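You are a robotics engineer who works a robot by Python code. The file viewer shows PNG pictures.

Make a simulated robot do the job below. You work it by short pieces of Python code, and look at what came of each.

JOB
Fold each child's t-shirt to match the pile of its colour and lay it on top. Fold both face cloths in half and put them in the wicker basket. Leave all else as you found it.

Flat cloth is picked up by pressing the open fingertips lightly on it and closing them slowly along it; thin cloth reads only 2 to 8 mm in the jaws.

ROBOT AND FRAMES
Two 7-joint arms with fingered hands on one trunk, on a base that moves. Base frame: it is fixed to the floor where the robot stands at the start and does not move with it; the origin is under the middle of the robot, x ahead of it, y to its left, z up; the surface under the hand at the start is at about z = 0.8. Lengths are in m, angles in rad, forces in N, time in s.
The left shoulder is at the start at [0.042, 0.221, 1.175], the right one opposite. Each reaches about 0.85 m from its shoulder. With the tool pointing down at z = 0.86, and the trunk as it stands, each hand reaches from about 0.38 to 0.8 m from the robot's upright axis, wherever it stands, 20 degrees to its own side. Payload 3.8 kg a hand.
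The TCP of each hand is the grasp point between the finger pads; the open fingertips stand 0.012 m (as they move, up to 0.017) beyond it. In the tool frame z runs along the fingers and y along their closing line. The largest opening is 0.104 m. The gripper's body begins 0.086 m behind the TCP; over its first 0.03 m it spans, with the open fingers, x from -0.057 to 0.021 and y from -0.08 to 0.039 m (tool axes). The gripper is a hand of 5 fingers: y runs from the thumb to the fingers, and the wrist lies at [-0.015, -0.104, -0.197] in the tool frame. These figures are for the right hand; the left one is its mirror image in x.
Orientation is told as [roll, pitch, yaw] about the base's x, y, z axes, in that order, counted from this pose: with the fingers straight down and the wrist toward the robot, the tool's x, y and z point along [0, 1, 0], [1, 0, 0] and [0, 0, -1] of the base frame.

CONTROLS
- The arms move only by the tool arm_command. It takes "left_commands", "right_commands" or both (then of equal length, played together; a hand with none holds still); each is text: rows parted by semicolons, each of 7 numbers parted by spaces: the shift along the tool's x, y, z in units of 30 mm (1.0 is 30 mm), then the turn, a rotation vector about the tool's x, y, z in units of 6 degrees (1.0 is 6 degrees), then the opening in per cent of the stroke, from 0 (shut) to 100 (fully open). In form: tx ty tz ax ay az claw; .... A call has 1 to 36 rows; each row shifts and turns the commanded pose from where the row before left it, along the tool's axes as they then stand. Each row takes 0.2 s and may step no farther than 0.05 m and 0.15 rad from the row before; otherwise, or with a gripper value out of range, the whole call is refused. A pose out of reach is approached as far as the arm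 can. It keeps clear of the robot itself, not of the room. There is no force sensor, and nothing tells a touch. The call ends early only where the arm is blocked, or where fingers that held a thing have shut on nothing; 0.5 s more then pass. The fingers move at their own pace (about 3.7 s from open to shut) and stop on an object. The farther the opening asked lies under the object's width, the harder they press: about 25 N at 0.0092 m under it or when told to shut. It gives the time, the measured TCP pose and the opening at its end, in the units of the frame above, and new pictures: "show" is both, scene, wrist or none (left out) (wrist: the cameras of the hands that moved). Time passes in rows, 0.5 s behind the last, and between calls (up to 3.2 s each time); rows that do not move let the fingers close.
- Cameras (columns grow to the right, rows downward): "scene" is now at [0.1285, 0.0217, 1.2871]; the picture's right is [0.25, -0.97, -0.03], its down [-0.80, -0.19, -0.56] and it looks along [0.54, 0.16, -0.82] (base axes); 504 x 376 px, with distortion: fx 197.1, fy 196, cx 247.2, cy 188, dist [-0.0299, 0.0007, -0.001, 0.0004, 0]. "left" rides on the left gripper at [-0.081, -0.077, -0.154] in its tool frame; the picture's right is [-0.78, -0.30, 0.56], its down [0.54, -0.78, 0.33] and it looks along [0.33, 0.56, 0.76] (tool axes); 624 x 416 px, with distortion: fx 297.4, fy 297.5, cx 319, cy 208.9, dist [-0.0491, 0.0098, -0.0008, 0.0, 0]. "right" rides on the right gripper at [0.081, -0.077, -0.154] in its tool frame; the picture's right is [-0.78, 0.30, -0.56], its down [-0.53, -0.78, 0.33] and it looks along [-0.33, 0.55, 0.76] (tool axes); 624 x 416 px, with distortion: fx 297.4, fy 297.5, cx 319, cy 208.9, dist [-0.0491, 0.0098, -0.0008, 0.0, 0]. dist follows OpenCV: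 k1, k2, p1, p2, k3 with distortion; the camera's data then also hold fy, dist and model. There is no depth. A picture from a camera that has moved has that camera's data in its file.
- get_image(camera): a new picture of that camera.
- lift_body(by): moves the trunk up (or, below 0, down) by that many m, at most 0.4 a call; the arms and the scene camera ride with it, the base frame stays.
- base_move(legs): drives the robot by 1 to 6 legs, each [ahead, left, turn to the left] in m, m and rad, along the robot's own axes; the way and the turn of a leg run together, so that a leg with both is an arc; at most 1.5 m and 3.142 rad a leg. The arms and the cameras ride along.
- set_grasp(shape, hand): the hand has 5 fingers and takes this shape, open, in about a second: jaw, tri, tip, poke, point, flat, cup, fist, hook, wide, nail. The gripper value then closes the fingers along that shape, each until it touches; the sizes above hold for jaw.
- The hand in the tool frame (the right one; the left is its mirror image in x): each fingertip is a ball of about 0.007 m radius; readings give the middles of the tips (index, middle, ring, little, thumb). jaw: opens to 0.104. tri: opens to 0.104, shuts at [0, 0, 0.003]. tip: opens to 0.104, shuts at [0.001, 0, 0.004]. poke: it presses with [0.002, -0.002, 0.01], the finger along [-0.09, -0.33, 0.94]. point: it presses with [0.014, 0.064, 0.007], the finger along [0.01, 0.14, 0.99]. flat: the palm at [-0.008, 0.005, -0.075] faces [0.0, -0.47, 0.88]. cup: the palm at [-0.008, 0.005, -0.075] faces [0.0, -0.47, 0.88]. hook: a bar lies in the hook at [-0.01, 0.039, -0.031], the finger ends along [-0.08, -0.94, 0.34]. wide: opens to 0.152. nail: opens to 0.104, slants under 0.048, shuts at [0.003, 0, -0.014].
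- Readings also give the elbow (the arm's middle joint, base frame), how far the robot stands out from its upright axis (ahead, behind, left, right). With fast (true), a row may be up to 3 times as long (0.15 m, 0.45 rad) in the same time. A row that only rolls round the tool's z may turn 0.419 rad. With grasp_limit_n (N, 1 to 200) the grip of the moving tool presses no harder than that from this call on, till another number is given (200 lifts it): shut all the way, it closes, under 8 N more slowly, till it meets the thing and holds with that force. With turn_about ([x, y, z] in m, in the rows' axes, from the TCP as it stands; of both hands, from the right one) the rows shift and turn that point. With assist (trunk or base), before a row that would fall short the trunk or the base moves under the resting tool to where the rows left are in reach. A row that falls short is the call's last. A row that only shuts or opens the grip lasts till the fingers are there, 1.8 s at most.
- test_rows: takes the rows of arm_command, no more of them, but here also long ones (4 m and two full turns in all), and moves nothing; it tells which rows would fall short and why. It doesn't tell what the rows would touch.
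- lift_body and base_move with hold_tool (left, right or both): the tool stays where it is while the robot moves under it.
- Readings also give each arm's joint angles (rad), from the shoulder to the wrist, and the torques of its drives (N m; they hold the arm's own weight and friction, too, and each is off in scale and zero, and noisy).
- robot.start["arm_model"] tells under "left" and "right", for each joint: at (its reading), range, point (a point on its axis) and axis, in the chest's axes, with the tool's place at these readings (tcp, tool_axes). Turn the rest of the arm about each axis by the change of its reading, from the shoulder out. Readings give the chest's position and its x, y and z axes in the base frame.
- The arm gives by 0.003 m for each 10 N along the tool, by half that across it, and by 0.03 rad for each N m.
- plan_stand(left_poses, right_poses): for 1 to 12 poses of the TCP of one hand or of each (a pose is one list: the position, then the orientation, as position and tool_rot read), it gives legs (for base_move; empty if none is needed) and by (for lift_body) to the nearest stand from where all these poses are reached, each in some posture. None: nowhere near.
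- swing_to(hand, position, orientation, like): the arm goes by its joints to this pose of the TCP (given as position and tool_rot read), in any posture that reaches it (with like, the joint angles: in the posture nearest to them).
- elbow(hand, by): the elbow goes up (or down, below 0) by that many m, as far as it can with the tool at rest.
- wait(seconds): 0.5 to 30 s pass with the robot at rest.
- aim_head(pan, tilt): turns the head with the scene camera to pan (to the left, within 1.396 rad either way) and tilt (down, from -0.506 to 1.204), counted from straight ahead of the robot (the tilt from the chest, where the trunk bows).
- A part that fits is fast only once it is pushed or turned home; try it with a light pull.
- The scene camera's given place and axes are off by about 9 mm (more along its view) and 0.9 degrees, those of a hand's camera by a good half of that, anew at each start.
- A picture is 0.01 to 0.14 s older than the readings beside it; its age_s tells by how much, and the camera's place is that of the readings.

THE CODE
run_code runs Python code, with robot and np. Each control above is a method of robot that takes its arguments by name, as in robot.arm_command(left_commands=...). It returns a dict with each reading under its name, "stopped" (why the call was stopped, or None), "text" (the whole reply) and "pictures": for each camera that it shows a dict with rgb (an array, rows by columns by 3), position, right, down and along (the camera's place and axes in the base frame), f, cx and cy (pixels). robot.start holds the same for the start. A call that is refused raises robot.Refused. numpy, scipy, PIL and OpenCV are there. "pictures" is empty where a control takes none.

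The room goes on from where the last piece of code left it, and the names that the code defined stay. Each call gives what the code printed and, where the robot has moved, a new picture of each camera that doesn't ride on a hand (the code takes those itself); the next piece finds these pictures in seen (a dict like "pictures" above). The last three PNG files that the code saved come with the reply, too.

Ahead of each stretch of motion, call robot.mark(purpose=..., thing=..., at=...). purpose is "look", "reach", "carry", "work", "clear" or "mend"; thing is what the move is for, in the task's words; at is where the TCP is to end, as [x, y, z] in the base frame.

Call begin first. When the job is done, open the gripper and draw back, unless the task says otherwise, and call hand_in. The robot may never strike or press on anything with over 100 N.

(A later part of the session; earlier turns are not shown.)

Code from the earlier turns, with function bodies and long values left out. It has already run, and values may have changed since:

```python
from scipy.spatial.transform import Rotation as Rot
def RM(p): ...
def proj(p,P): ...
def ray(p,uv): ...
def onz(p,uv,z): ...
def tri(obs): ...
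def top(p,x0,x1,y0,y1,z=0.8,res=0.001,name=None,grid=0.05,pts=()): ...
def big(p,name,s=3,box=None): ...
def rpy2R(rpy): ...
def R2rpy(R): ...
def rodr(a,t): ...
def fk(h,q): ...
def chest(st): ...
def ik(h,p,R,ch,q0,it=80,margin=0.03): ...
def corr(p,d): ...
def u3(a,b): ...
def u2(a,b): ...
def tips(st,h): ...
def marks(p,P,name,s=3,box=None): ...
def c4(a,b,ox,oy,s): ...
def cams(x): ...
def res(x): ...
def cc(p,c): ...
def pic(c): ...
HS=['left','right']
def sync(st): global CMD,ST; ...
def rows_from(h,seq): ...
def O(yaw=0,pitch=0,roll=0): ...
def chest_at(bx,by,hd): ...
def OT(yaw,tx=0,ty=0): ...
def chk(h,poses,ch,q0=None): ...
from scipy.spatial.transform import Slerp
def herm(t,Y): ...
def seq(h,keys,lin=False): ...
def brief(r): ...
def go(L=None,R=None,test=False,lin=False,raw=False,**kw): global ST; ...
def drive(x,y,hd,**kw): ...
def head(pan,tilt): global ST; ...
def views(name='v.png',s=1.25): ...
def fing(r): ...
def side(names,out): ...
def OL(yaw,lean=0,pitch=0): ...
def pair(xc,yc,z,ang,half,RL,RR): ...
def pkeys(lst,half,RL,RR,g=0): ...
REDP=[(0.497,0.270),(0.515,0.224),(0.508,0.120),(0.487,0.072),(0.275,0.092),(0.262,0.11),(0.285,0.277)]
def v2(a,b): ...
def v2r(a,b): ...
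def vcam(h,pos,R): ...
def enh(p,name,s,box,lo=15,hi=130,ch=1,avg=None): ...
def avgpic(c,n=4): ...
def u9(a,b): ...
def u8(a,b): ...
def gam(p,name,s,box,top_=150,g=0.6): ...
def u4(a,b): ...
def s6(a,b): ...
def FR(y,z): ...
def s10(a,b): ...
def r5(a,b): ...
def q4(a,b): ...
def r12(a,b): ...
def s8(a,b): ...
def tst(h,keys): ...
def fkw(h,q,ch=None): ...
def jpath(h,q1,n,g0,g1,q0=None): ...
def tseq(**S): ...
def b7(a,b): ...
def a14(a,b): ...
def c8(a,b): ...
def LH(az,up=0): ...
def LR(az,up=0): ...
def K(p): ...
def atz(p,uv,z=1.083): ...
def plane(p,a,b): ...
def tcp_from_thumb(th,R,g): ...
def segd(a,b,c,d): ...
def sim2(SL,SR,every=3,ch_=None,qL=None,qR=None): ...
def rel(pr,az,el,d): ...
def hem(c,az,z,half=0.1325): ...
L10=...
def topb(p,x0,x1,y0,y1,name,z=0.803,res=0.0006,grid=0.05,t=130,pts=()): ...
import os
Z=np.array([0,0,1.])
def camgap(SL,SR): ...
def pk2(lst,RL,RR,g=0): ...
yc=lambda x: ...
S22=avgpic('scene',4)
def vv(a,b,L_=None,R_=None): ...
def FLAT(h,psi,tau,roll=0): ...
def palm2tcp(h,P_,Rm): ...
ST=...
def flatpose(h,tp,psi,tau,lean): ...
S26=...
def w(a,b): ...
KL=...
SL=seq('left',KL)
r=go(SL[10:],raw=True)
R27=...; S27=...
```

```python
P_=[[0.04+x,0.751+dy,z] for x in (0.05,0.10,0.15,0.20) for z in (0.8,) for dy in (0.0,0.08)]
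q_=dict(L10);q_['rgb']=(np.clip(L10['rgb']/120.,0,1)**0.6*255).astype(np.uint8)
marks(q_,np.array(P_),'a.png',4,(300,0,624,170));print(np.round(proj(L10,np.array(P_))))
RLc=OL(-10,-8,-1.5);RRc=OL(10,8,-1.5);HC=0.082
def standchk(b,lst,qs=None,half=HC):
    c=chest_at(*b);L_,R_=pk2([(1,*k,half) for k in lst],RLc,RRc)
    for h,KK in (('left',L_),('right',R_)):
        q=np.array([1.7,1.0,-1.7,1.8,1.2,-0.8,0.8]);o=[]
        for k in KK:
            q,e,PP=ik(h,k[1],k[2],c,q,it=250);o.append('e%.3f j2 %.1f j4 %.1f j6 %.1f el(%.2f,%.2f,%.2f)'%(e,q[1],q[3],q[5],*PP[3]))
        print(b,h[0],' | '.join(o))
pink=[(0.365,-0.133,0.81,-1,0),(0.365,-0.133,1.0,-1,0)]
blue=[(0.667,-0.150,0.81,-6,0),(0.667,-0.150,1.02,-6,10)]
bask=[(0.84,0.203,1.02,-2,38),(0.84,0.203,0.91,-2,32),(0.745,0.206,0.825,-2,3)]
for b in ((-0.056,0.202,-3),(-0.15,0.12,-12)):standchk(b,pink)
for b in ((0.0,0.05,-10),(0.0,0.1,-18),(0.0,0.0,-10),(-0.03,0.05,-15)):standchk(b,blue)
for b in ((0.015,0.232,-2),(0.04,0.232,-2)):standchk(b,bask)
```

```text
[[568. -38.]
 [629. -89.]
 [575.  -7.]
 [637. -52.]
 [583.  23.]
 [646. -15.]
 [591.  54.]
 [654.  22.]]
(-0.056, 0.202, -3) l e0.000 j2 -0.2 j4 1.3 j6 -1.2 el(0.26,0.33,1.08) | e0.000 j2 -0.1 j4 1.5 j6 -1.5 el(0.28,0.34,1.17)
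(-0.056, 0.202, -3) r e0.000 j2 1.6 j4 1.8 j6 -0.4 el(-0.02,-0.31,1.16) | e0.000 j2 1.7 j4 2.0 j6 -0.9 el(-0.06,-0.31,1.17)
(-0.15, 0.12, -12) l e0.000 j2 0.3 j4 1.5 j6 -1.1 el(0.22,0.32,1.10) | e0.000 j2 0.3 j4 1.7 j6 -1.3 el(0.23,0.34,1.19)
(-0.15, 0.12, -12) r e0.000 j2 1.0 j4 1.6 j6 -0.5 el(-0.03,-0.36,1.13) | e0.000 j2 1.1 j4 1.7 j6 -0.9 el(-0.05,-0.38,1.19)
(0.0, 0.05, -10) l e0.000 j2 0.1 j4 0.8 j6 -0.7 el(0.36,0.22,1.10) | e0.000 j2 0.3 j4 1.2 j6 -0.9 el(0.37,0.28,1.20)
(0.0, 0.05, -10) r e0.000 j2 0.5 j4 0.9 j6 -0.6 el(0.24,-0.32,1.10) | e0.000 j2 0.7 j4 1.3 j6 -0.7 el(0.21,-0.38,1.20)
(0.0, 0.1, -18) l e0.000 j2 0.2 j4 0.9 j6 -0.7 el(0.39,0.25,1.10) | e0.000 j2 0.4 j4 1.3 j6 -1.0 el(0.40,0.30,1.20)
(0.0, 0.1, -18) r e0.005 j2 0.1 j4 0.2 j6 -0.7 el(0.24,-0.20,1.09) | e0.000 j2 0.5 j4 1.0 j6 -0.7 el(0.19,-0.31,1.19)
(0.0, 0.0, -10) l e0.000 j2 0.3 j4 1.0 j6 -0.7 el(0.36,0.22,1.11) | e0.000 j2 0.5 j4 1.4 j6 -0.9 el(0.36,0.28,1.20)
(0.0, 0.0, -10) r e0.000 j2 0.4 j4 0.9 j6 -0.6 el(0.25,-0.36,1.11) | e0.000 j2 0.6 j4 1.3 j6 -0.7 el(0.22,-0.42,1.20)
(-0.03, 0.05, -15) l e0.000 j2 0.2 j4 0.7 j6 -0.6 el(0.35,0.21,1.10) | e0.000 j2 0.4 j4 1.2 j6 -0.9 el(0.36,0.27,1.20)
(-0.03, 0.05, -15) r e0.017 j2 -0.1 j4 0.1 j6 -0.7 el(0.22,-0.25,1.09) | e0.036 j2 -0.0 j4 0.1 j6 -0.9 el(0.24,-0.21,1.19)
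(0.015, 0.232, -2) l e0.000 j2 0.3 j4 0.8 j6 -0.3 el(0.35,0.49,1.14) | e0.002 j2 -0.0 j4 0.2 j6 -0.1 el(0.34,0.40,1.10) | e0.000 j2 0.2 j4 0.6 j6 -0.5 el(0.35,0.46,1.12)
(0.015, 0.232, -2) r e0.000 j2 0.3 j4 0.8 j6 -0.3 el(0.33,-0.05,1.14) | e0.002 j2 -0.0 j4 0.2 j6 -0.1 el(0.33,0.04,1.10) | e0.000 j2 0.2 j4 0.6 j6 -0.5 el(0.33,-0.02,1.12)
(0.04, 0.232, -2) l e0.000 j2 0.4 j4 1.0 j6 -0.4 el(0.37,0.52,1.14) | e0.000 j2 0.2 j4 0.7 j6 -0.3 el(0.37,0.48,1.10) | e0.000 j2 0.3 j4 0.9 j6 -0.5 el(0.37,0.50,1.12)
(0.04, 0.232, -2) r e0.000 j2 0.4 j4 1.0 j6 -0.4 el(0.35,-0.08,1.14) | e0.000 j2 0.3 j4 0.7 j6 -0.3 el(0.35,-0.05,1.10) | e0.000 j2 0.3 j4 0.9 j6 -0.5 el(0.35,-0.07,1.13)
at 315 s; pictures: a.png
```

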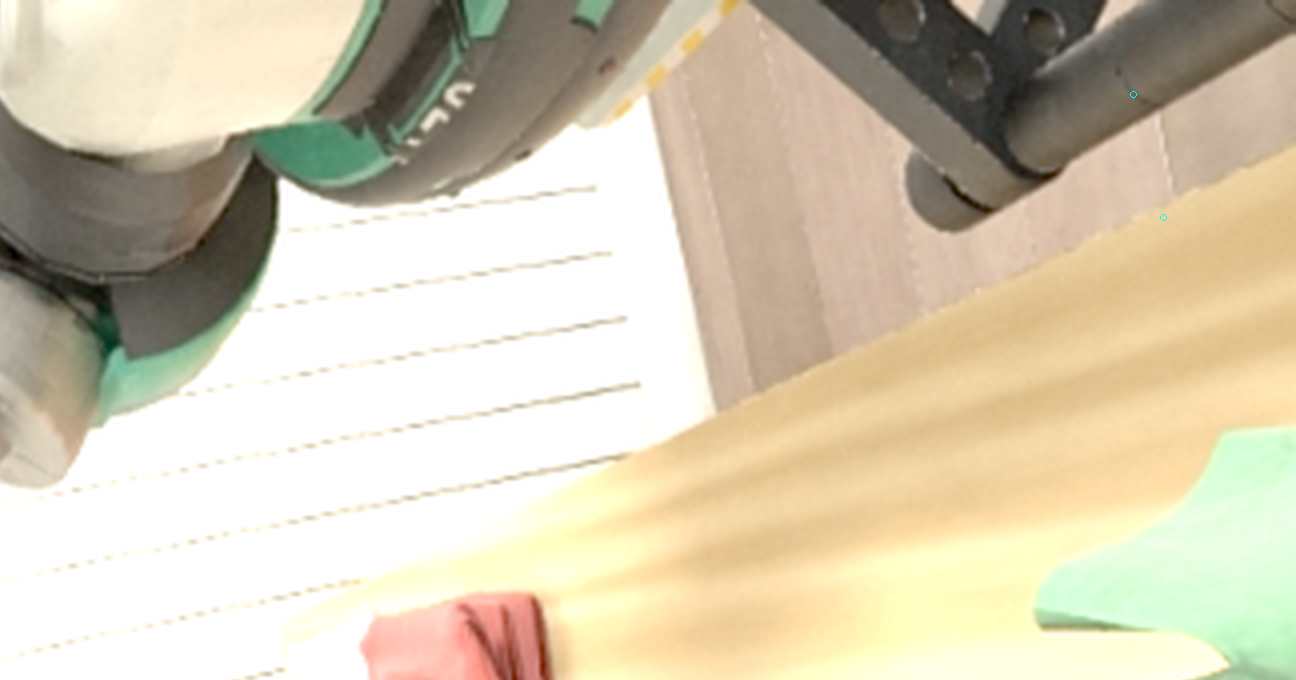

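```python
robot.mark(purpose='reach',thing="pink face cloth",at=[0.365,-0.215,0.81])
for h in HS:
    r=robot.set_grasp(shape='jaw',hand=h);ST=r
brief(ST)
pc=(0.366,-0.133);pang=-1
KL,KR=pk2([(20,*pc,0.855,pang,0,0.088)],RLc,RRc,58)
KL=[(10,[0.41,0.11,0.96],OL(-42,-22,-8),75)]+KL;KR=[(10,[0.40,-0.10,0.95],OL(38,22,-8),75)]+KR
SL,SR=seq('left',KL),seq('right',KR)
print(camgap(SL,SR));qR=np.array(ST['right_joint angles']);el=[]
for p_,Rm,g in SR:
    qR,e,PP=ik('right',p_,Rm,chest(ST),qR);el.append((round(float(PP[3][1]),2),round(float(qR[5]),1)))
print(el);print(np.round([s[0] for s in SL[::3]],3));go(KL,KR,test=True)
```

```text
t 316.9 stopped: None chest z 1.1801
  left [0.4283 0.2706 1.0228] err mm [ 0.6 -1.2  0.3] rot err [-0.001  0.002  0.003] gap 0.098 tipz [0.9711 0.9617 0.9529 1.0638] elbow [0.113, 0.6871, 1.146]
  right [0.4401 0.0903 0.9987] err mm [-0.2 -1.5 -0.4] rot err [ 0.     0.002 -0.005] gap 0.0992 tipz [0.9501 0.9385 0.9265 1.0362] elbow [0.101, -0.286, 1.1619]
[0.4  0.39 0.37 0.35 0.34 0.33 0.32 0.31 0.31 0.3  0.28 0.26 0.24 0.22 0.2  0.17 0.15 0.13 0.11 0.09]
[(-0.29, -0.7), (-0.29, -0.6), (-0.3, -0.6), (-0.3, -0.6), (-0.31, -0.6), (-0.31, -0.6), (-0.31, -0.7), (-0.31, -0.8), (-0.31, -0.8), (-0.31, -0.9), (-0.31, -0.8), (-0.31, -0.8), (-0.31, -0.8), (-0.31, -0.7), (-0.32, -0.7), (-0.32, -0.6), (-0.32, -0.6), (-0.32, -0.6), (-0.32, -0.5), (-0.32, -0.5)]
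[[ 0.427  0.263  1.019]
 [ 0.423  0.221  1.004]
 [ 0.417  0.164  0.983]
 [ 0.41   0.11   0.96 ]
 [ 0.398  0.057  0.928]
 [ 0.383  0.003  0.89 ]
 [ 0.37  -0.037  0.861]]
step too long left 0 0.009 0.193
at 317 s; pictures: scene
```

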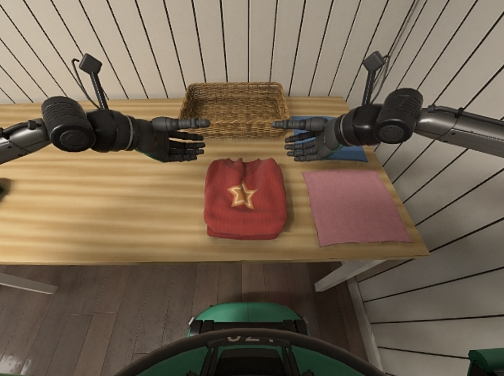

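```python
def mid(h,R1,s): return Slerp([0,1],Rot.from_matrix(np.array([CMD[h][1],R1])))(s).as_matrix()
KL,KR=pk2([(21,*pc,0.855,pang,0,0.088)],RLc,RRc,58)
print(np.degrees(Rot.from_matrix(CMD['left'][1].T@KL[0][2]).magnitude()))
KL=[(12,[0.41,0.08,0.965],mid('left',KL[0][2],12/21),75)]+KL;KR=[(12,[0.40,-0.12,0.95],mid('right',KR[0][2],12/21),75)]+KR
SL,SR=seq('left',KL),seq('right',KR)
print(camgap(SL,SR))
TL=np.array(ST['left_fingertips']);TR_=np.array(ST['right_fingertips'])
for (p_,Rm,g),(p2,Rm2,g2) in list(zip(SL,SR))[::2]:
    W=p_+TL@Rm.T;W2=p2+TR_@Rm2.T;print(np.round(W[W[:,2].argmin()],3),np.round(W2[W2[:,2].argmin()],3))
r=go(KL,KR)
if r:
    S28=avgpic('scene',2);L28,R28=views()
    topb(L28,0.2,0.55,-0.32,0.05,'a.png',z=0.802,t=220);topb(R28,0.2,0.55,-0.32,0.05,'b.png',z=0.802,t=220);side(['a.png','b.png'],'c.png');os.remove('a.png');os.remove('b.png')
```

```text
100.25831555342897
[0.41 0.39 0.38 0.36 0.35 0.33 0.32 0.3  0.29 0.27 0.25 0.23 0.22 0.2  0.18 0.16 0.14 0.13 0.11 0.1  0.09]
[0.422 0.298 0.955] [0.451 0.052 0.934]
[0.429 0.281 0.954] [0.453 0.019 0.933]
[0.435 0.254 0.951] [ 0.454 -0.023  0.932]
[0.451 0.2   0.948] [ 0.453 -0.067  0.929]
[0.453 0.164 0.942] [ 0.452 -0.11   0.926]
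[0.455 0.129 0.936] [ 0.451 -0.146  0.922]
[0.456 0.097 0.927] [ 0.449 -0.173  0.915]
[0.451 0.061 0.908] [ 0.446 -0.197  0.9  ]
[0.443 0.026 0.885] [ 0.441 -0.217  0.881]
[ 0.435 -0.006  0.864] [ 0.431 -0.214  0.863]
[ 0.427 -0.046  0.851] [ 0.311 -0.218  0.851]
t 321.8 stopped: None chest z 1.1812
  left [ 0.3685 -0.046   0.8547] err mm [ 1.  -1.  -0.3] rot err [ 0.001 -0.002  0.003] gap 0.0603 tipz [0.8457 0.844  0.845  0.8439] elbow [0.2699, 0.3381, 1.1112]
  right [ 0.3637 -0.2219  0.8539] err mm [-0.8 -0.9 -1.1] rot err [ 0.003  0.    -0.001] gap 0.0614 tipz [0.8452 0.8423 0.8443 0.8436] elbow [-0.0404, -0.3148, 1.173]
at 322 s; pictures: scene, v.png, c.png
```

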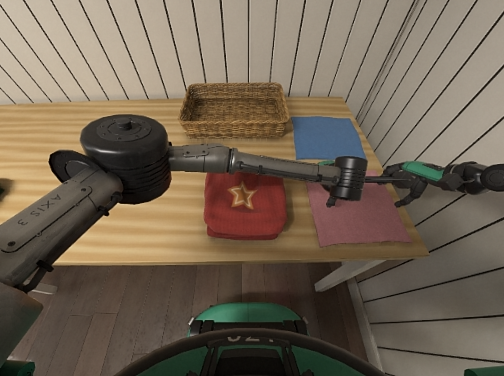

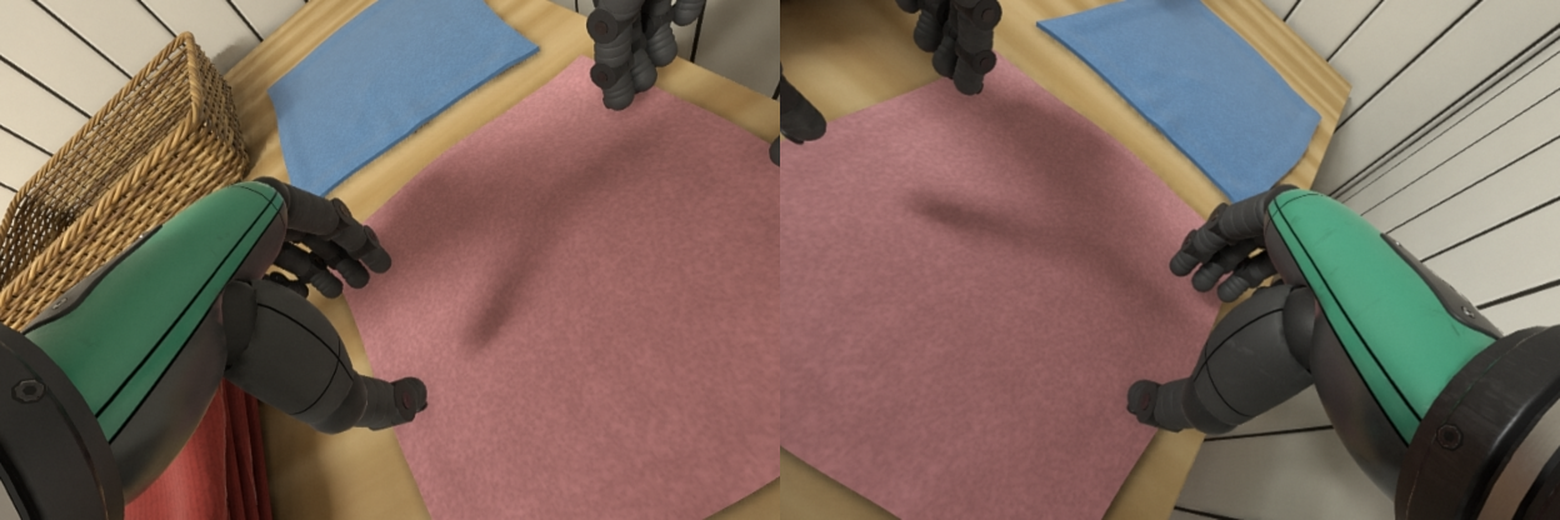

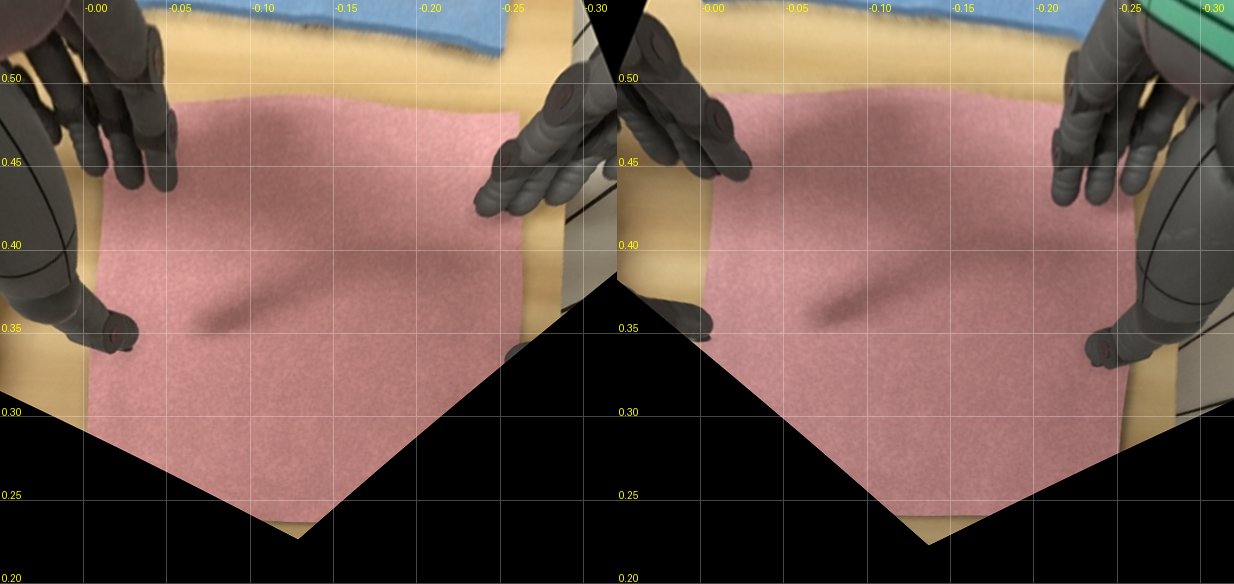

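```python
pa=np.array([0.3625,-0.044,0.8105]);pb=np.array([0.3645,-0.219,0.8105])
r=go([(3,pa+0.012*Z,None,58),(6,pa,None,58)],[(3,pb+0.012*Z,None,58),(6,pb,None,58)])
if r: fing(r);views()
```

```text
t 323.4 stopped: None chest z 1.1816
  left [ 0.363  -0.0447  0.8157] err mm [ 0.5 -0.7  5.2] rot err [-0.002 -0.002  0.001] gap 0.0607 tipz [0.8067 0.8039 0.8059 0.8049] elbow [0.2489, 0.3432, 1.049]
  right [ 0.3651 -0.22    0.8164] err mm [ 0.6 -1.   5.9] rot err [ 0.    -0.    -0.001] gap 0.0611 tipz [0.8077 0.8048 0.8069 0.8046] elbow [-0.0219, -0.315, 1.165]
[[-0.0066, 0.0367, 0.004], [0.0108, 0.0381, 0.0044], [0.0283, 0.0381, -0.0001], [0.0422, 0.0401, -0.0121], [0.0, -0.0382, 0.0028]]
[[0.0065, 0.0379, 0.0036], [-0.0108, 0.0366, 0.0041], [-0.0266, 0.0379, -0.0002], [-0.043, 0.0385, -0.0129], [0.0, -0.0395, 0.0038]]
[10.85, -2.04, 3.03, 1.31, 0.34, -0.35, -0.22]
[3.55, 2.21, 3.09, -0.08, -0.16, -0.49, -0.1]
at 323 s; pictures: scene, v.png
```

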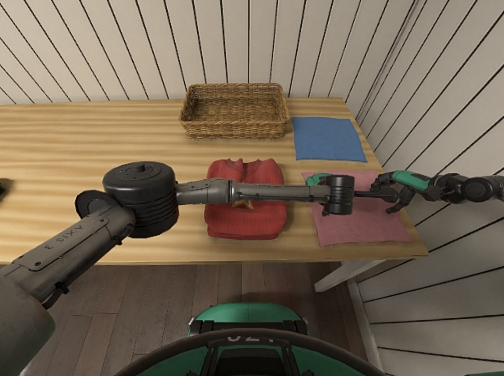

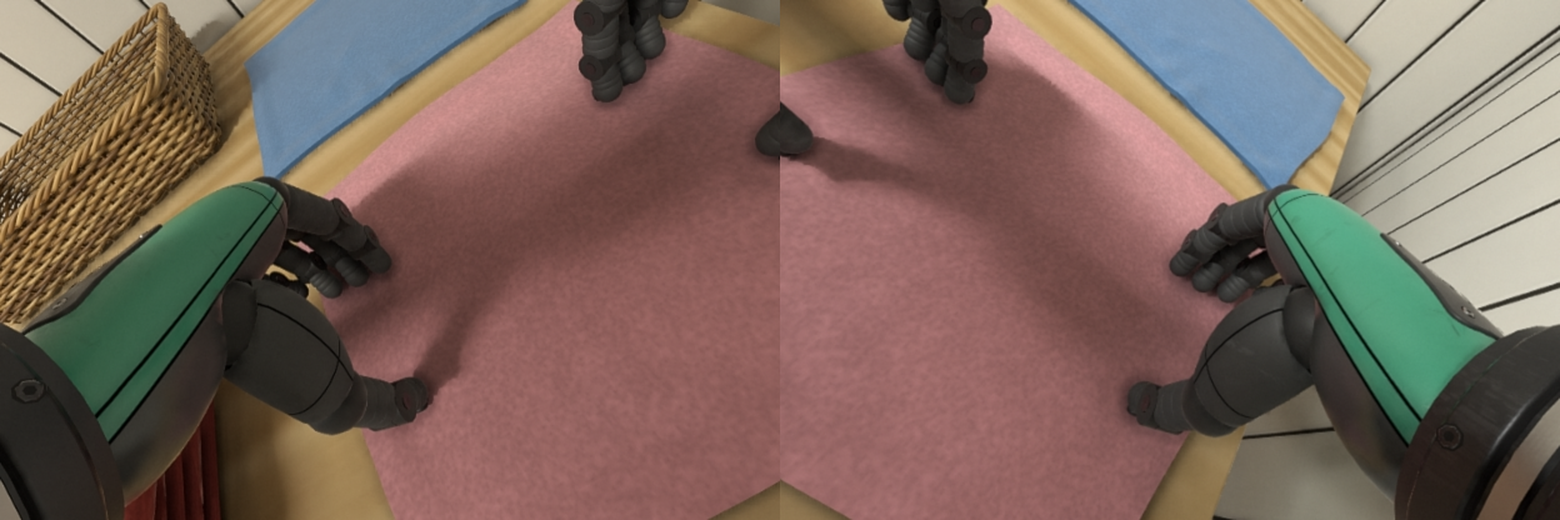

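```python
a,b=pair(0,0,0,pang,0.088,OL(-10,-8,-3),OL(10,8,-3))
r=go([(1,pa+0.0022*Z,None,56),(15,None,a[1],0),(17,None,None,0)],[(1,pb+0.0028*Z,None,56),(15,None,b[1],0),(17,None,None,0)],lin=True)
if r:
    fing(r);S29=pic('scene');L29,R29=views()
```

```text
t 327.3 stopped: None chest z 1.181
  left [ 0.3634 -0.0454  0.8165] err mm [ 0.9 -1.4  3.8] rot err [-0.004 -0.003  0.001] gap 0.01 tipz [0.8074 0.8047 0.8045 0.8109] elbow [0.2421, 0.345, 1.0361]
  right [ 0.3655 -0.2188  0.8168] err mm [1.  0.2 3.5] rot err [ 0.    -0.006  0.   ] gap 0.01 tipz [0.8078 0.8053 0.8056 0.8098] elbow [-0.0261, -0.3149, 1.1659]
[[-0.0072, 0.0142, 0.004], [0.0112, 0.0143, 0.0041], [0.0276, 0.0088, 0.0016], [0.0434, 0.0106, -0.0122], [-0.0027, -0.0018, -0.0011]]
[[0.0062, 0.014, 0.0037], [-0.0113, 0.0132, 0.0037], [-0.0281, 0.01, 0.0009], [-0.0431, 0.0095, -0.0122], [0.0029, -0.0033, 0.0002]]
[12.42, -3.05, 3.78, 1.52, 0.16, -0.52, -0.15]
[4.54, 4.52, 4.42, -1.87, -0.3, -0.48, -0.15]
at 327 s; pictures: scene, v.png
```

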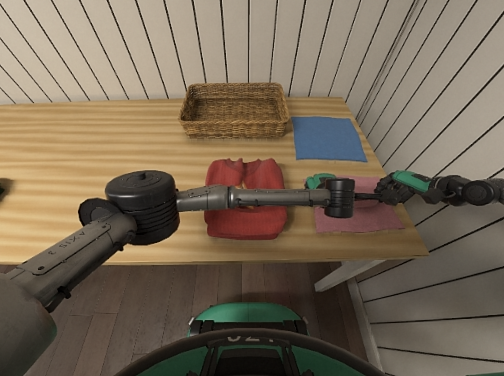

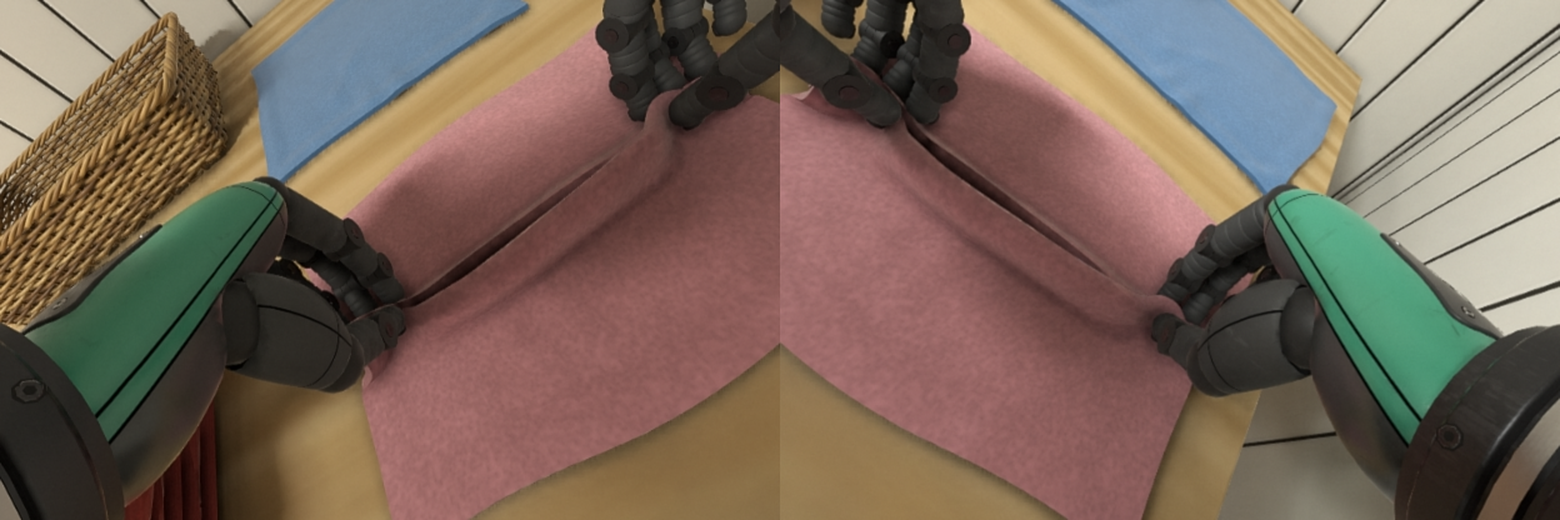

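```python
RLc=OL(-10,-8,-3);RRc=OL(10,8,-3)
KL,KR=pk2([(4,0.364,-0.1315,0.85,-1,0,0.0885),(10,0.37,-0.127,0.955,-1,0,0.089),(16,0.45,-0.04,1.03,-1,8,0.089),(25,0.68,0.173,1.04,-2,27,0.089)],RLc,RRc)
robot.mark(purpose='work',thing="pink face cloth (fold in half)",at=[float(x) for x in KL[-1][1]])
r=go(KL,KR)
if r:
    S30=avgpic('scene',2);L30,R30=views();gam(S30,'a.png',6,(170,50,330,170),190,0.8)
```

```text
t 332.8 stopped: None chest z 1.1814
  left [0.6846 0.2614 1.0401] err mm [ 1.5 -0.5  0.1] rot err [ 0.002  0.002 -0.001] gap 0.0056 tipz [1.0364 1.0342 1.0344 1.0334] elbow [0.2599, 0.5449, 1.1479]
  right [0.6766 0.084  1.0402] err mm [-0.3 -0.1  0.2] rot err [ 0.001  0.003 -0.001] gap 0.003 tipz [1.0359 1.0341 1.0331 1.0312] elbow [0.2281, -0.1639, 1.1449]
at 333 s; pictures: scene, v.png, a.png
```

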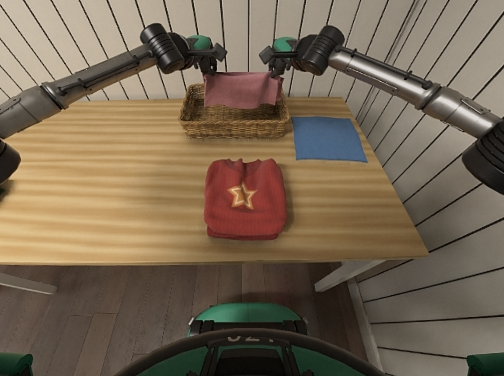

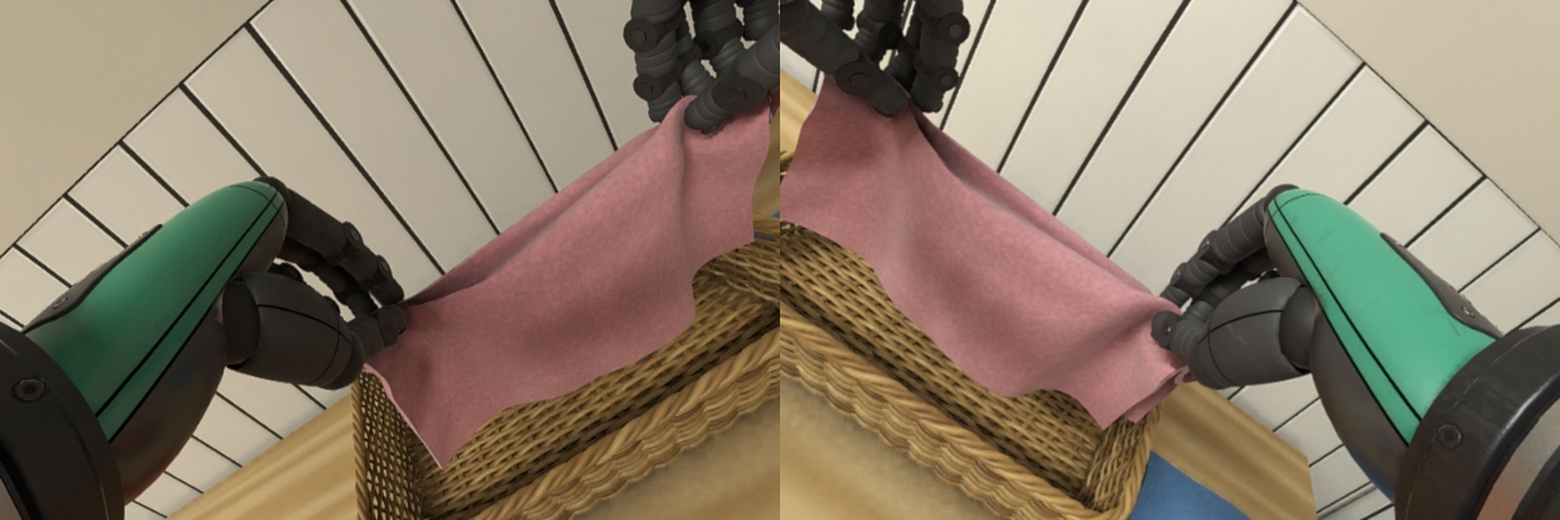

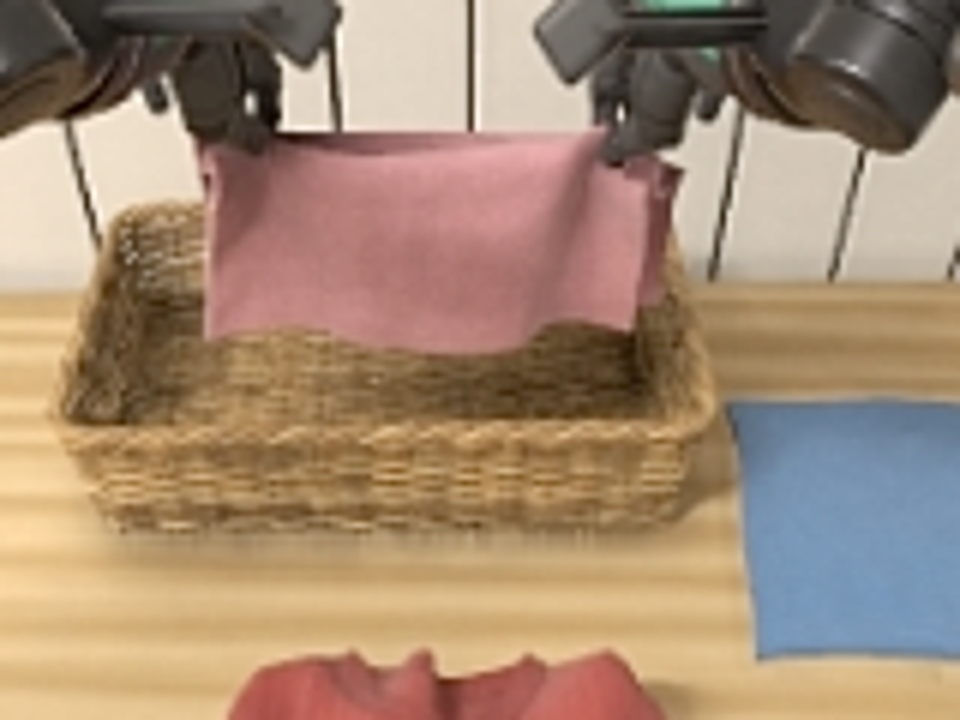

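```python
print(tri([(S30,(170+208/6,50+342/6)),(L30,(443/1.25,468/1.25))]),tri([(S30,(170+632/6,50+330/6)),(R30,((1103-780)/1.25,430/1.25))]))
print('far half corner',tri([(S30,(170+660/6,50+303/6)),(R30,((1135-780)/1.25,420/1.25))]))
robot.mark(purpose='carry',thing="pink face cloth",at=[0.765,0.29,1.04])
r=drive(0.026,0.23,-2)
S31=avgpic('scene',2);L31,R31=views();brief(ST)
```

```text
(array([0.6795, 0.2992, 0.9344]), [0.2924744477706194, 1.172664904094826]) (array([0.697 , 0.0616, 0.9223]), [0.10709179193876871, 0.41045824805541853])
far half corner (array([0.7142, 0.0433, 0.9284]), [0.16158021553943552, 0.5811513169938449])
base [0.0232, 0.2283, -0.034] None
t 334.5 stopped: None chest z 1.1813
  left [0.7691 0.3042 1.0372] err mm [0. 0. 0.] rot err [0. 0. 0.] gap 0.0056 tipz [1.0335 1.0313 1.0315 1.0305] elbow [0.3371, 0.579, 1.148]
  right [0.765  0.1261 1.0381] err mm [0. 0. 0.] rot err [0. 0. 0.] gap 0.003 tipz [1.0338 1.032  1.0317 1.0291] elbow [0.318, -0.1301, 1.1451]
at 335 s; pictures: scene, v.png
```

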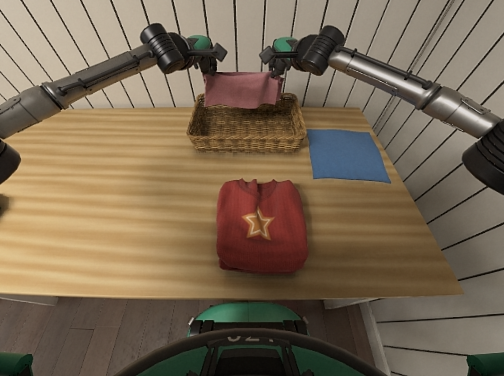

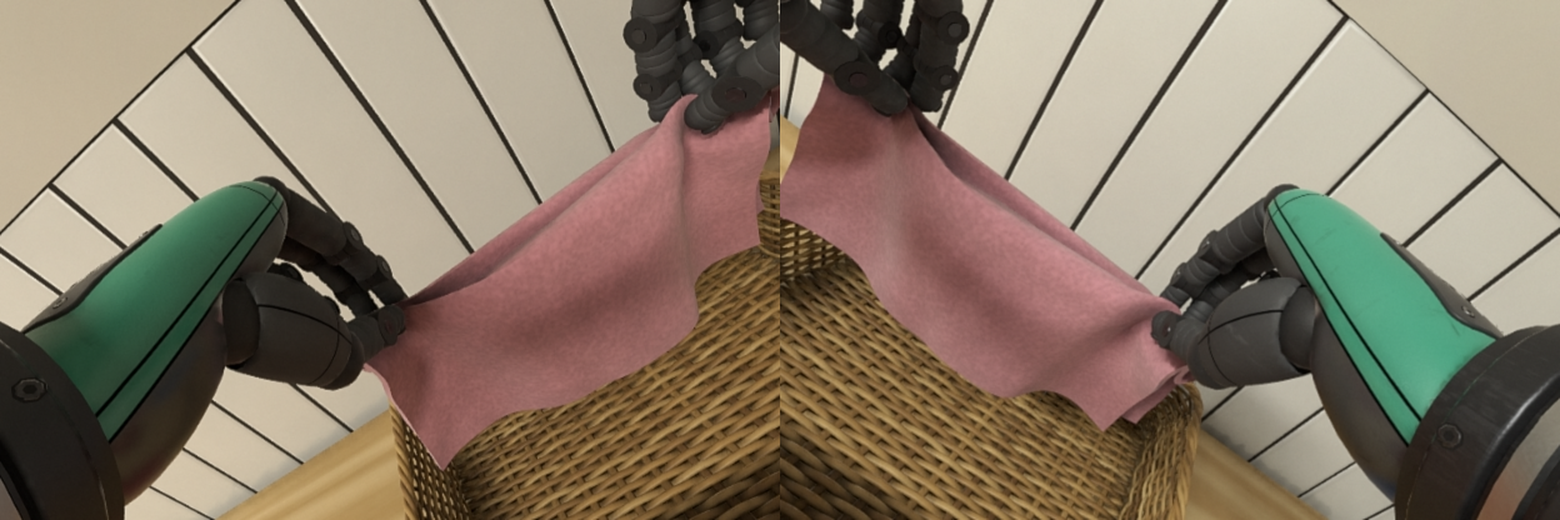

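```python
yb=lambda x:0.204-(x-0.80)*np.tan(np.radians(2))
def baskkeys(dz=0,half=0.089,n0=0):
    return pk2([(n0+6,0.835,yb(0.835),0.965+dz,-2,36,half),(n0+9,0.842,yb(0.842),0.928+dz,-2,36,half),(n0+13,0.812,yb(0.812),0.903+dz,-2,28,half),(n0+17,0.778,yb(0.778),0.868+dz,-2,15,half),(n0+22,0.748,yb(0.748),0.831+dz,-2,2,half)],RLc,RRc)
KL,KR=baskkeys()
robot.mark(purpose='carry',thing="pink face cloth (into the wicker basket)",at=[float(x) for x in KL[-1][1]])
r=go(KL,KR)
if r:
    S32=avgpic('scene',2);L32,R32=views();gam(S32,'a.png',6,(170,60,330,170),190,0.8)
```

```text
t 339.9 stopped: None chest z 1.1824
  left [0.7481 0.2932 0.8344] err mm [-3.  -1.6  3.4] rot err [-0.    -0.002  0.002] gap 0.0052 tipz [0.824  0.8228 0.824  0.8271] elbow [0.3539, 0.501, 1.103]
  right [0.7424 0.1159 0.836 ] err mm [-2.5 -1.   5. ] rot err [ 0.005 -0.002 -0.001] gap 0.0022 tipz [0.8259 0.8245 0.8254 0.8286] elbow [0.3341, -0.0661, 1.0999]
at 340 s; pictures: scene, v.png, a.png
```

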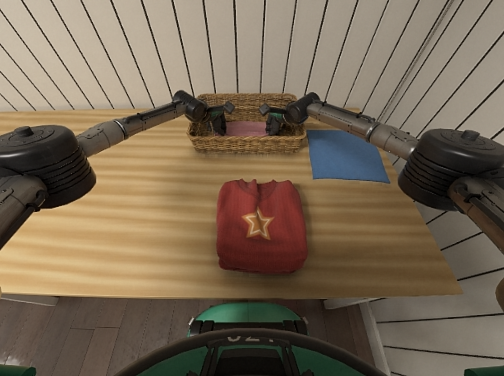

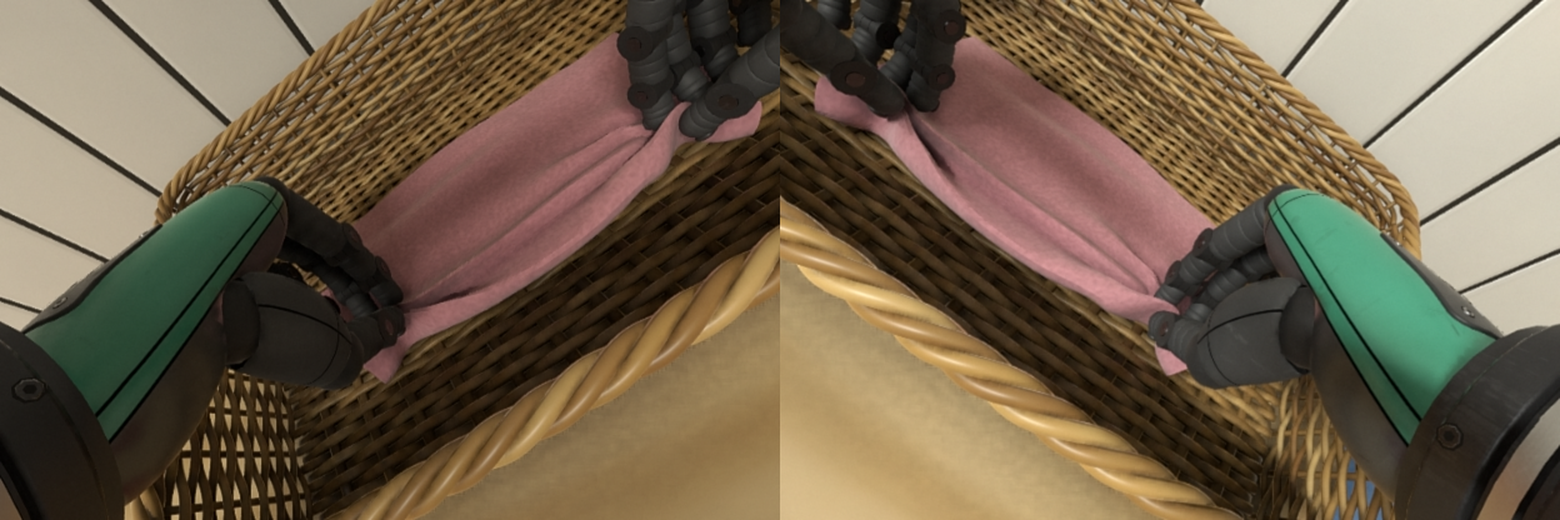

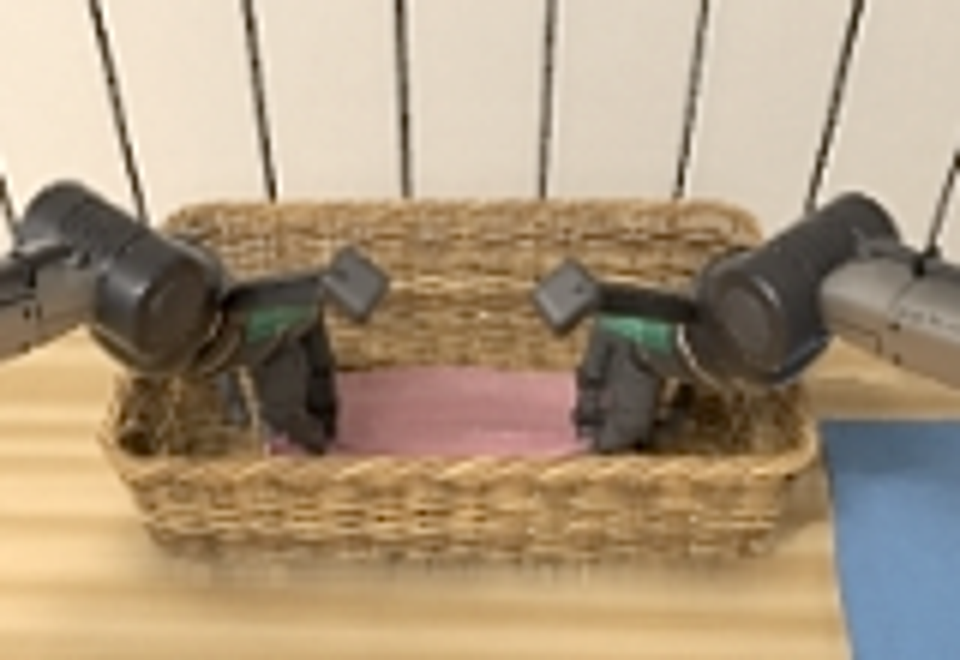

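```python
A_=pk2([(2,0.744,yb(0.744),0.843,-2,0,0.089)],RLc,RRc,0)
B_=pk2([(8,0.741,yb(0.741),0.848,-2,0,0.089)],RLc,RRc,34)
C_=pk2([(12,0.742,yb(0.742),0.905,-2,4,0.089),(17,0.715,yb(0.72),0.965,-2,12,0.092)],RLc,RRc,50)
robot.mark(purpose='clear',thing="pink face cloth",at=[float(x) for x in C_[0][-1][1]])
r=go(A_[0]+B_[0]+C_[0],A_[1]+B_[1]+C_[1])
if r:
    S33=avgpic('scene',2);L33,R33=views()
    topb(L33,0.66,0.95,0.0,0.42,'a.png',z=0.822,t=200);topb(R33,0.66,0.95,0.0,0.42,'b.png',z=0.822,t=200);side(['a.png','b.png'],'c.png');os.remove('a.png');os.remove('b.png')
```

```text
t 344.4 stopped: None chest z 1.1818
  left [0.7154 0.2978 0.9681] err mm [-2.8 -0.9  3.1] rot err [ 0.    -0.003  0.003] gap 0.0503 tipz [0.9661 0.9645 0.9674 0.9503] elbow [0.334, 0.5859, 1.1571]
  right [0.709  0.1133 0.968 ] err mm [-2.8 -1.5  3. ] rot err [-0.    -0.007  0.005] gap 0.0507 tipz [0.9669 0.9644 0.967  0.9486] elbow [0.3081, -0.1489, 1.1541]
at 344 s; pictures: scene, v.png, c.png
```

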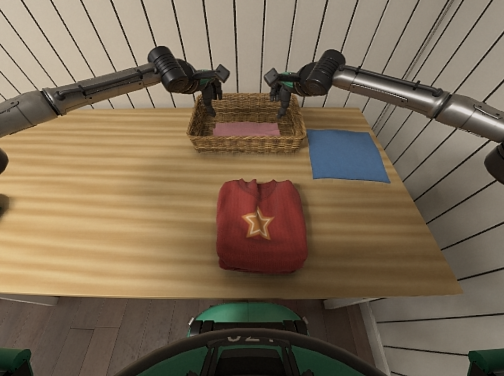

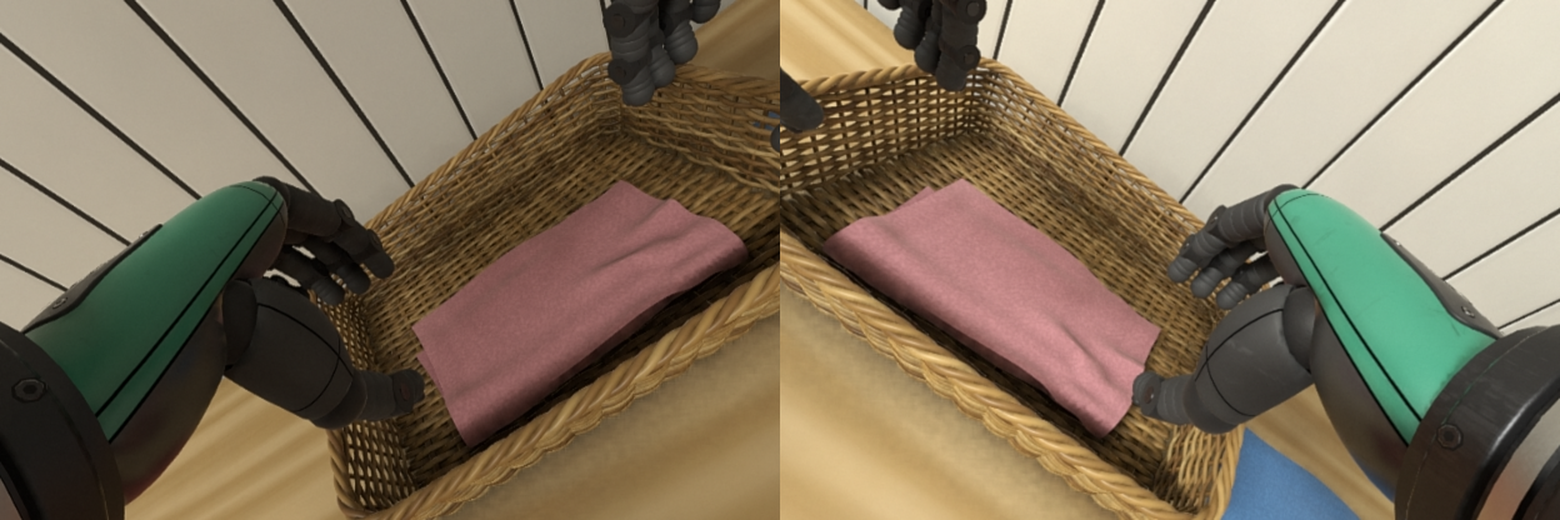

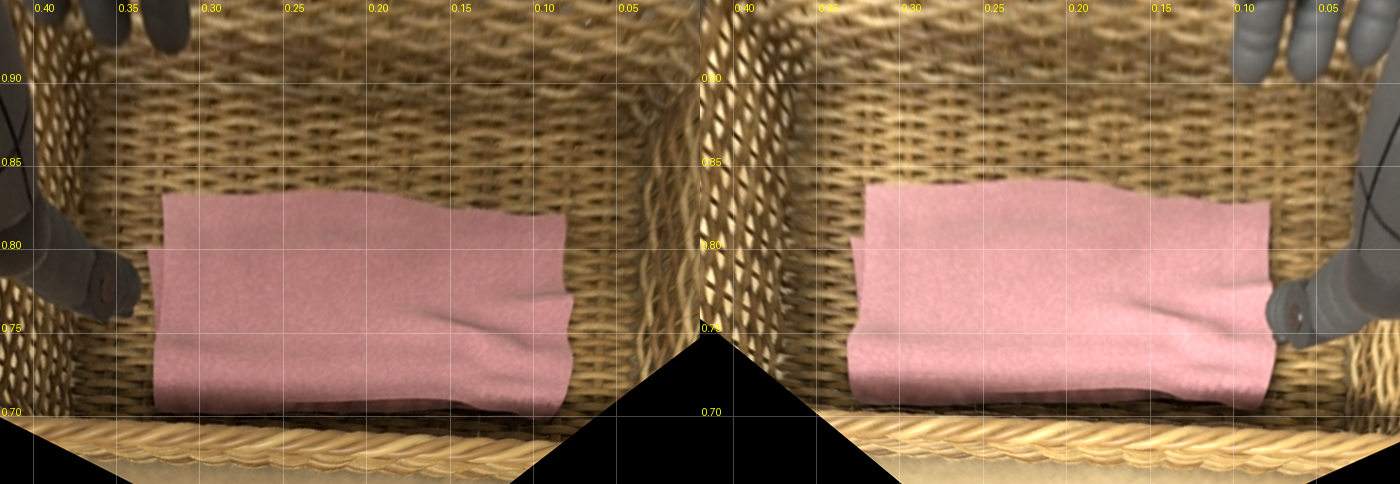

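```python
L33=avgpic('left',5);R33=avgpic('right',5);S33=avgpic('scene',4)
gam(L33,'a.png',4,(310,125,624,375),170,0.9);gam(R33,'b.png',4,(20,125,334,375),170,0.9)
print('TL',tri([(L33,(412/1.25,327/1.25)),(R33,((963-780)/1.25,178/1.25))]))
print('TR',tri([(L33,(621/1.25,179/1.25)),(R33,((1160-780)/1.25,326/1.25))]))
print('BL',tri([(L33,(415/1.25,358/1.25)),(R33,((928-780)/1.25,186/1.25))]))
gam(S33,'c.png',10,(200,105,300,150),190,0.9)
```

```text
TL (array([0.8458, 0.3251, 0.8112]), [2.3239695376742566, 2.463869235125691])
TR (array([0.8219, 0.0824, 0.8274]), [3.394038282368023, 3.1568226928238263])
BL (array([0.8166, 0.3385, 0.8052]), [2.8547843141002067, 3.076112556930604])
at 344 s; pictures: a.png, b.png, c.png
```

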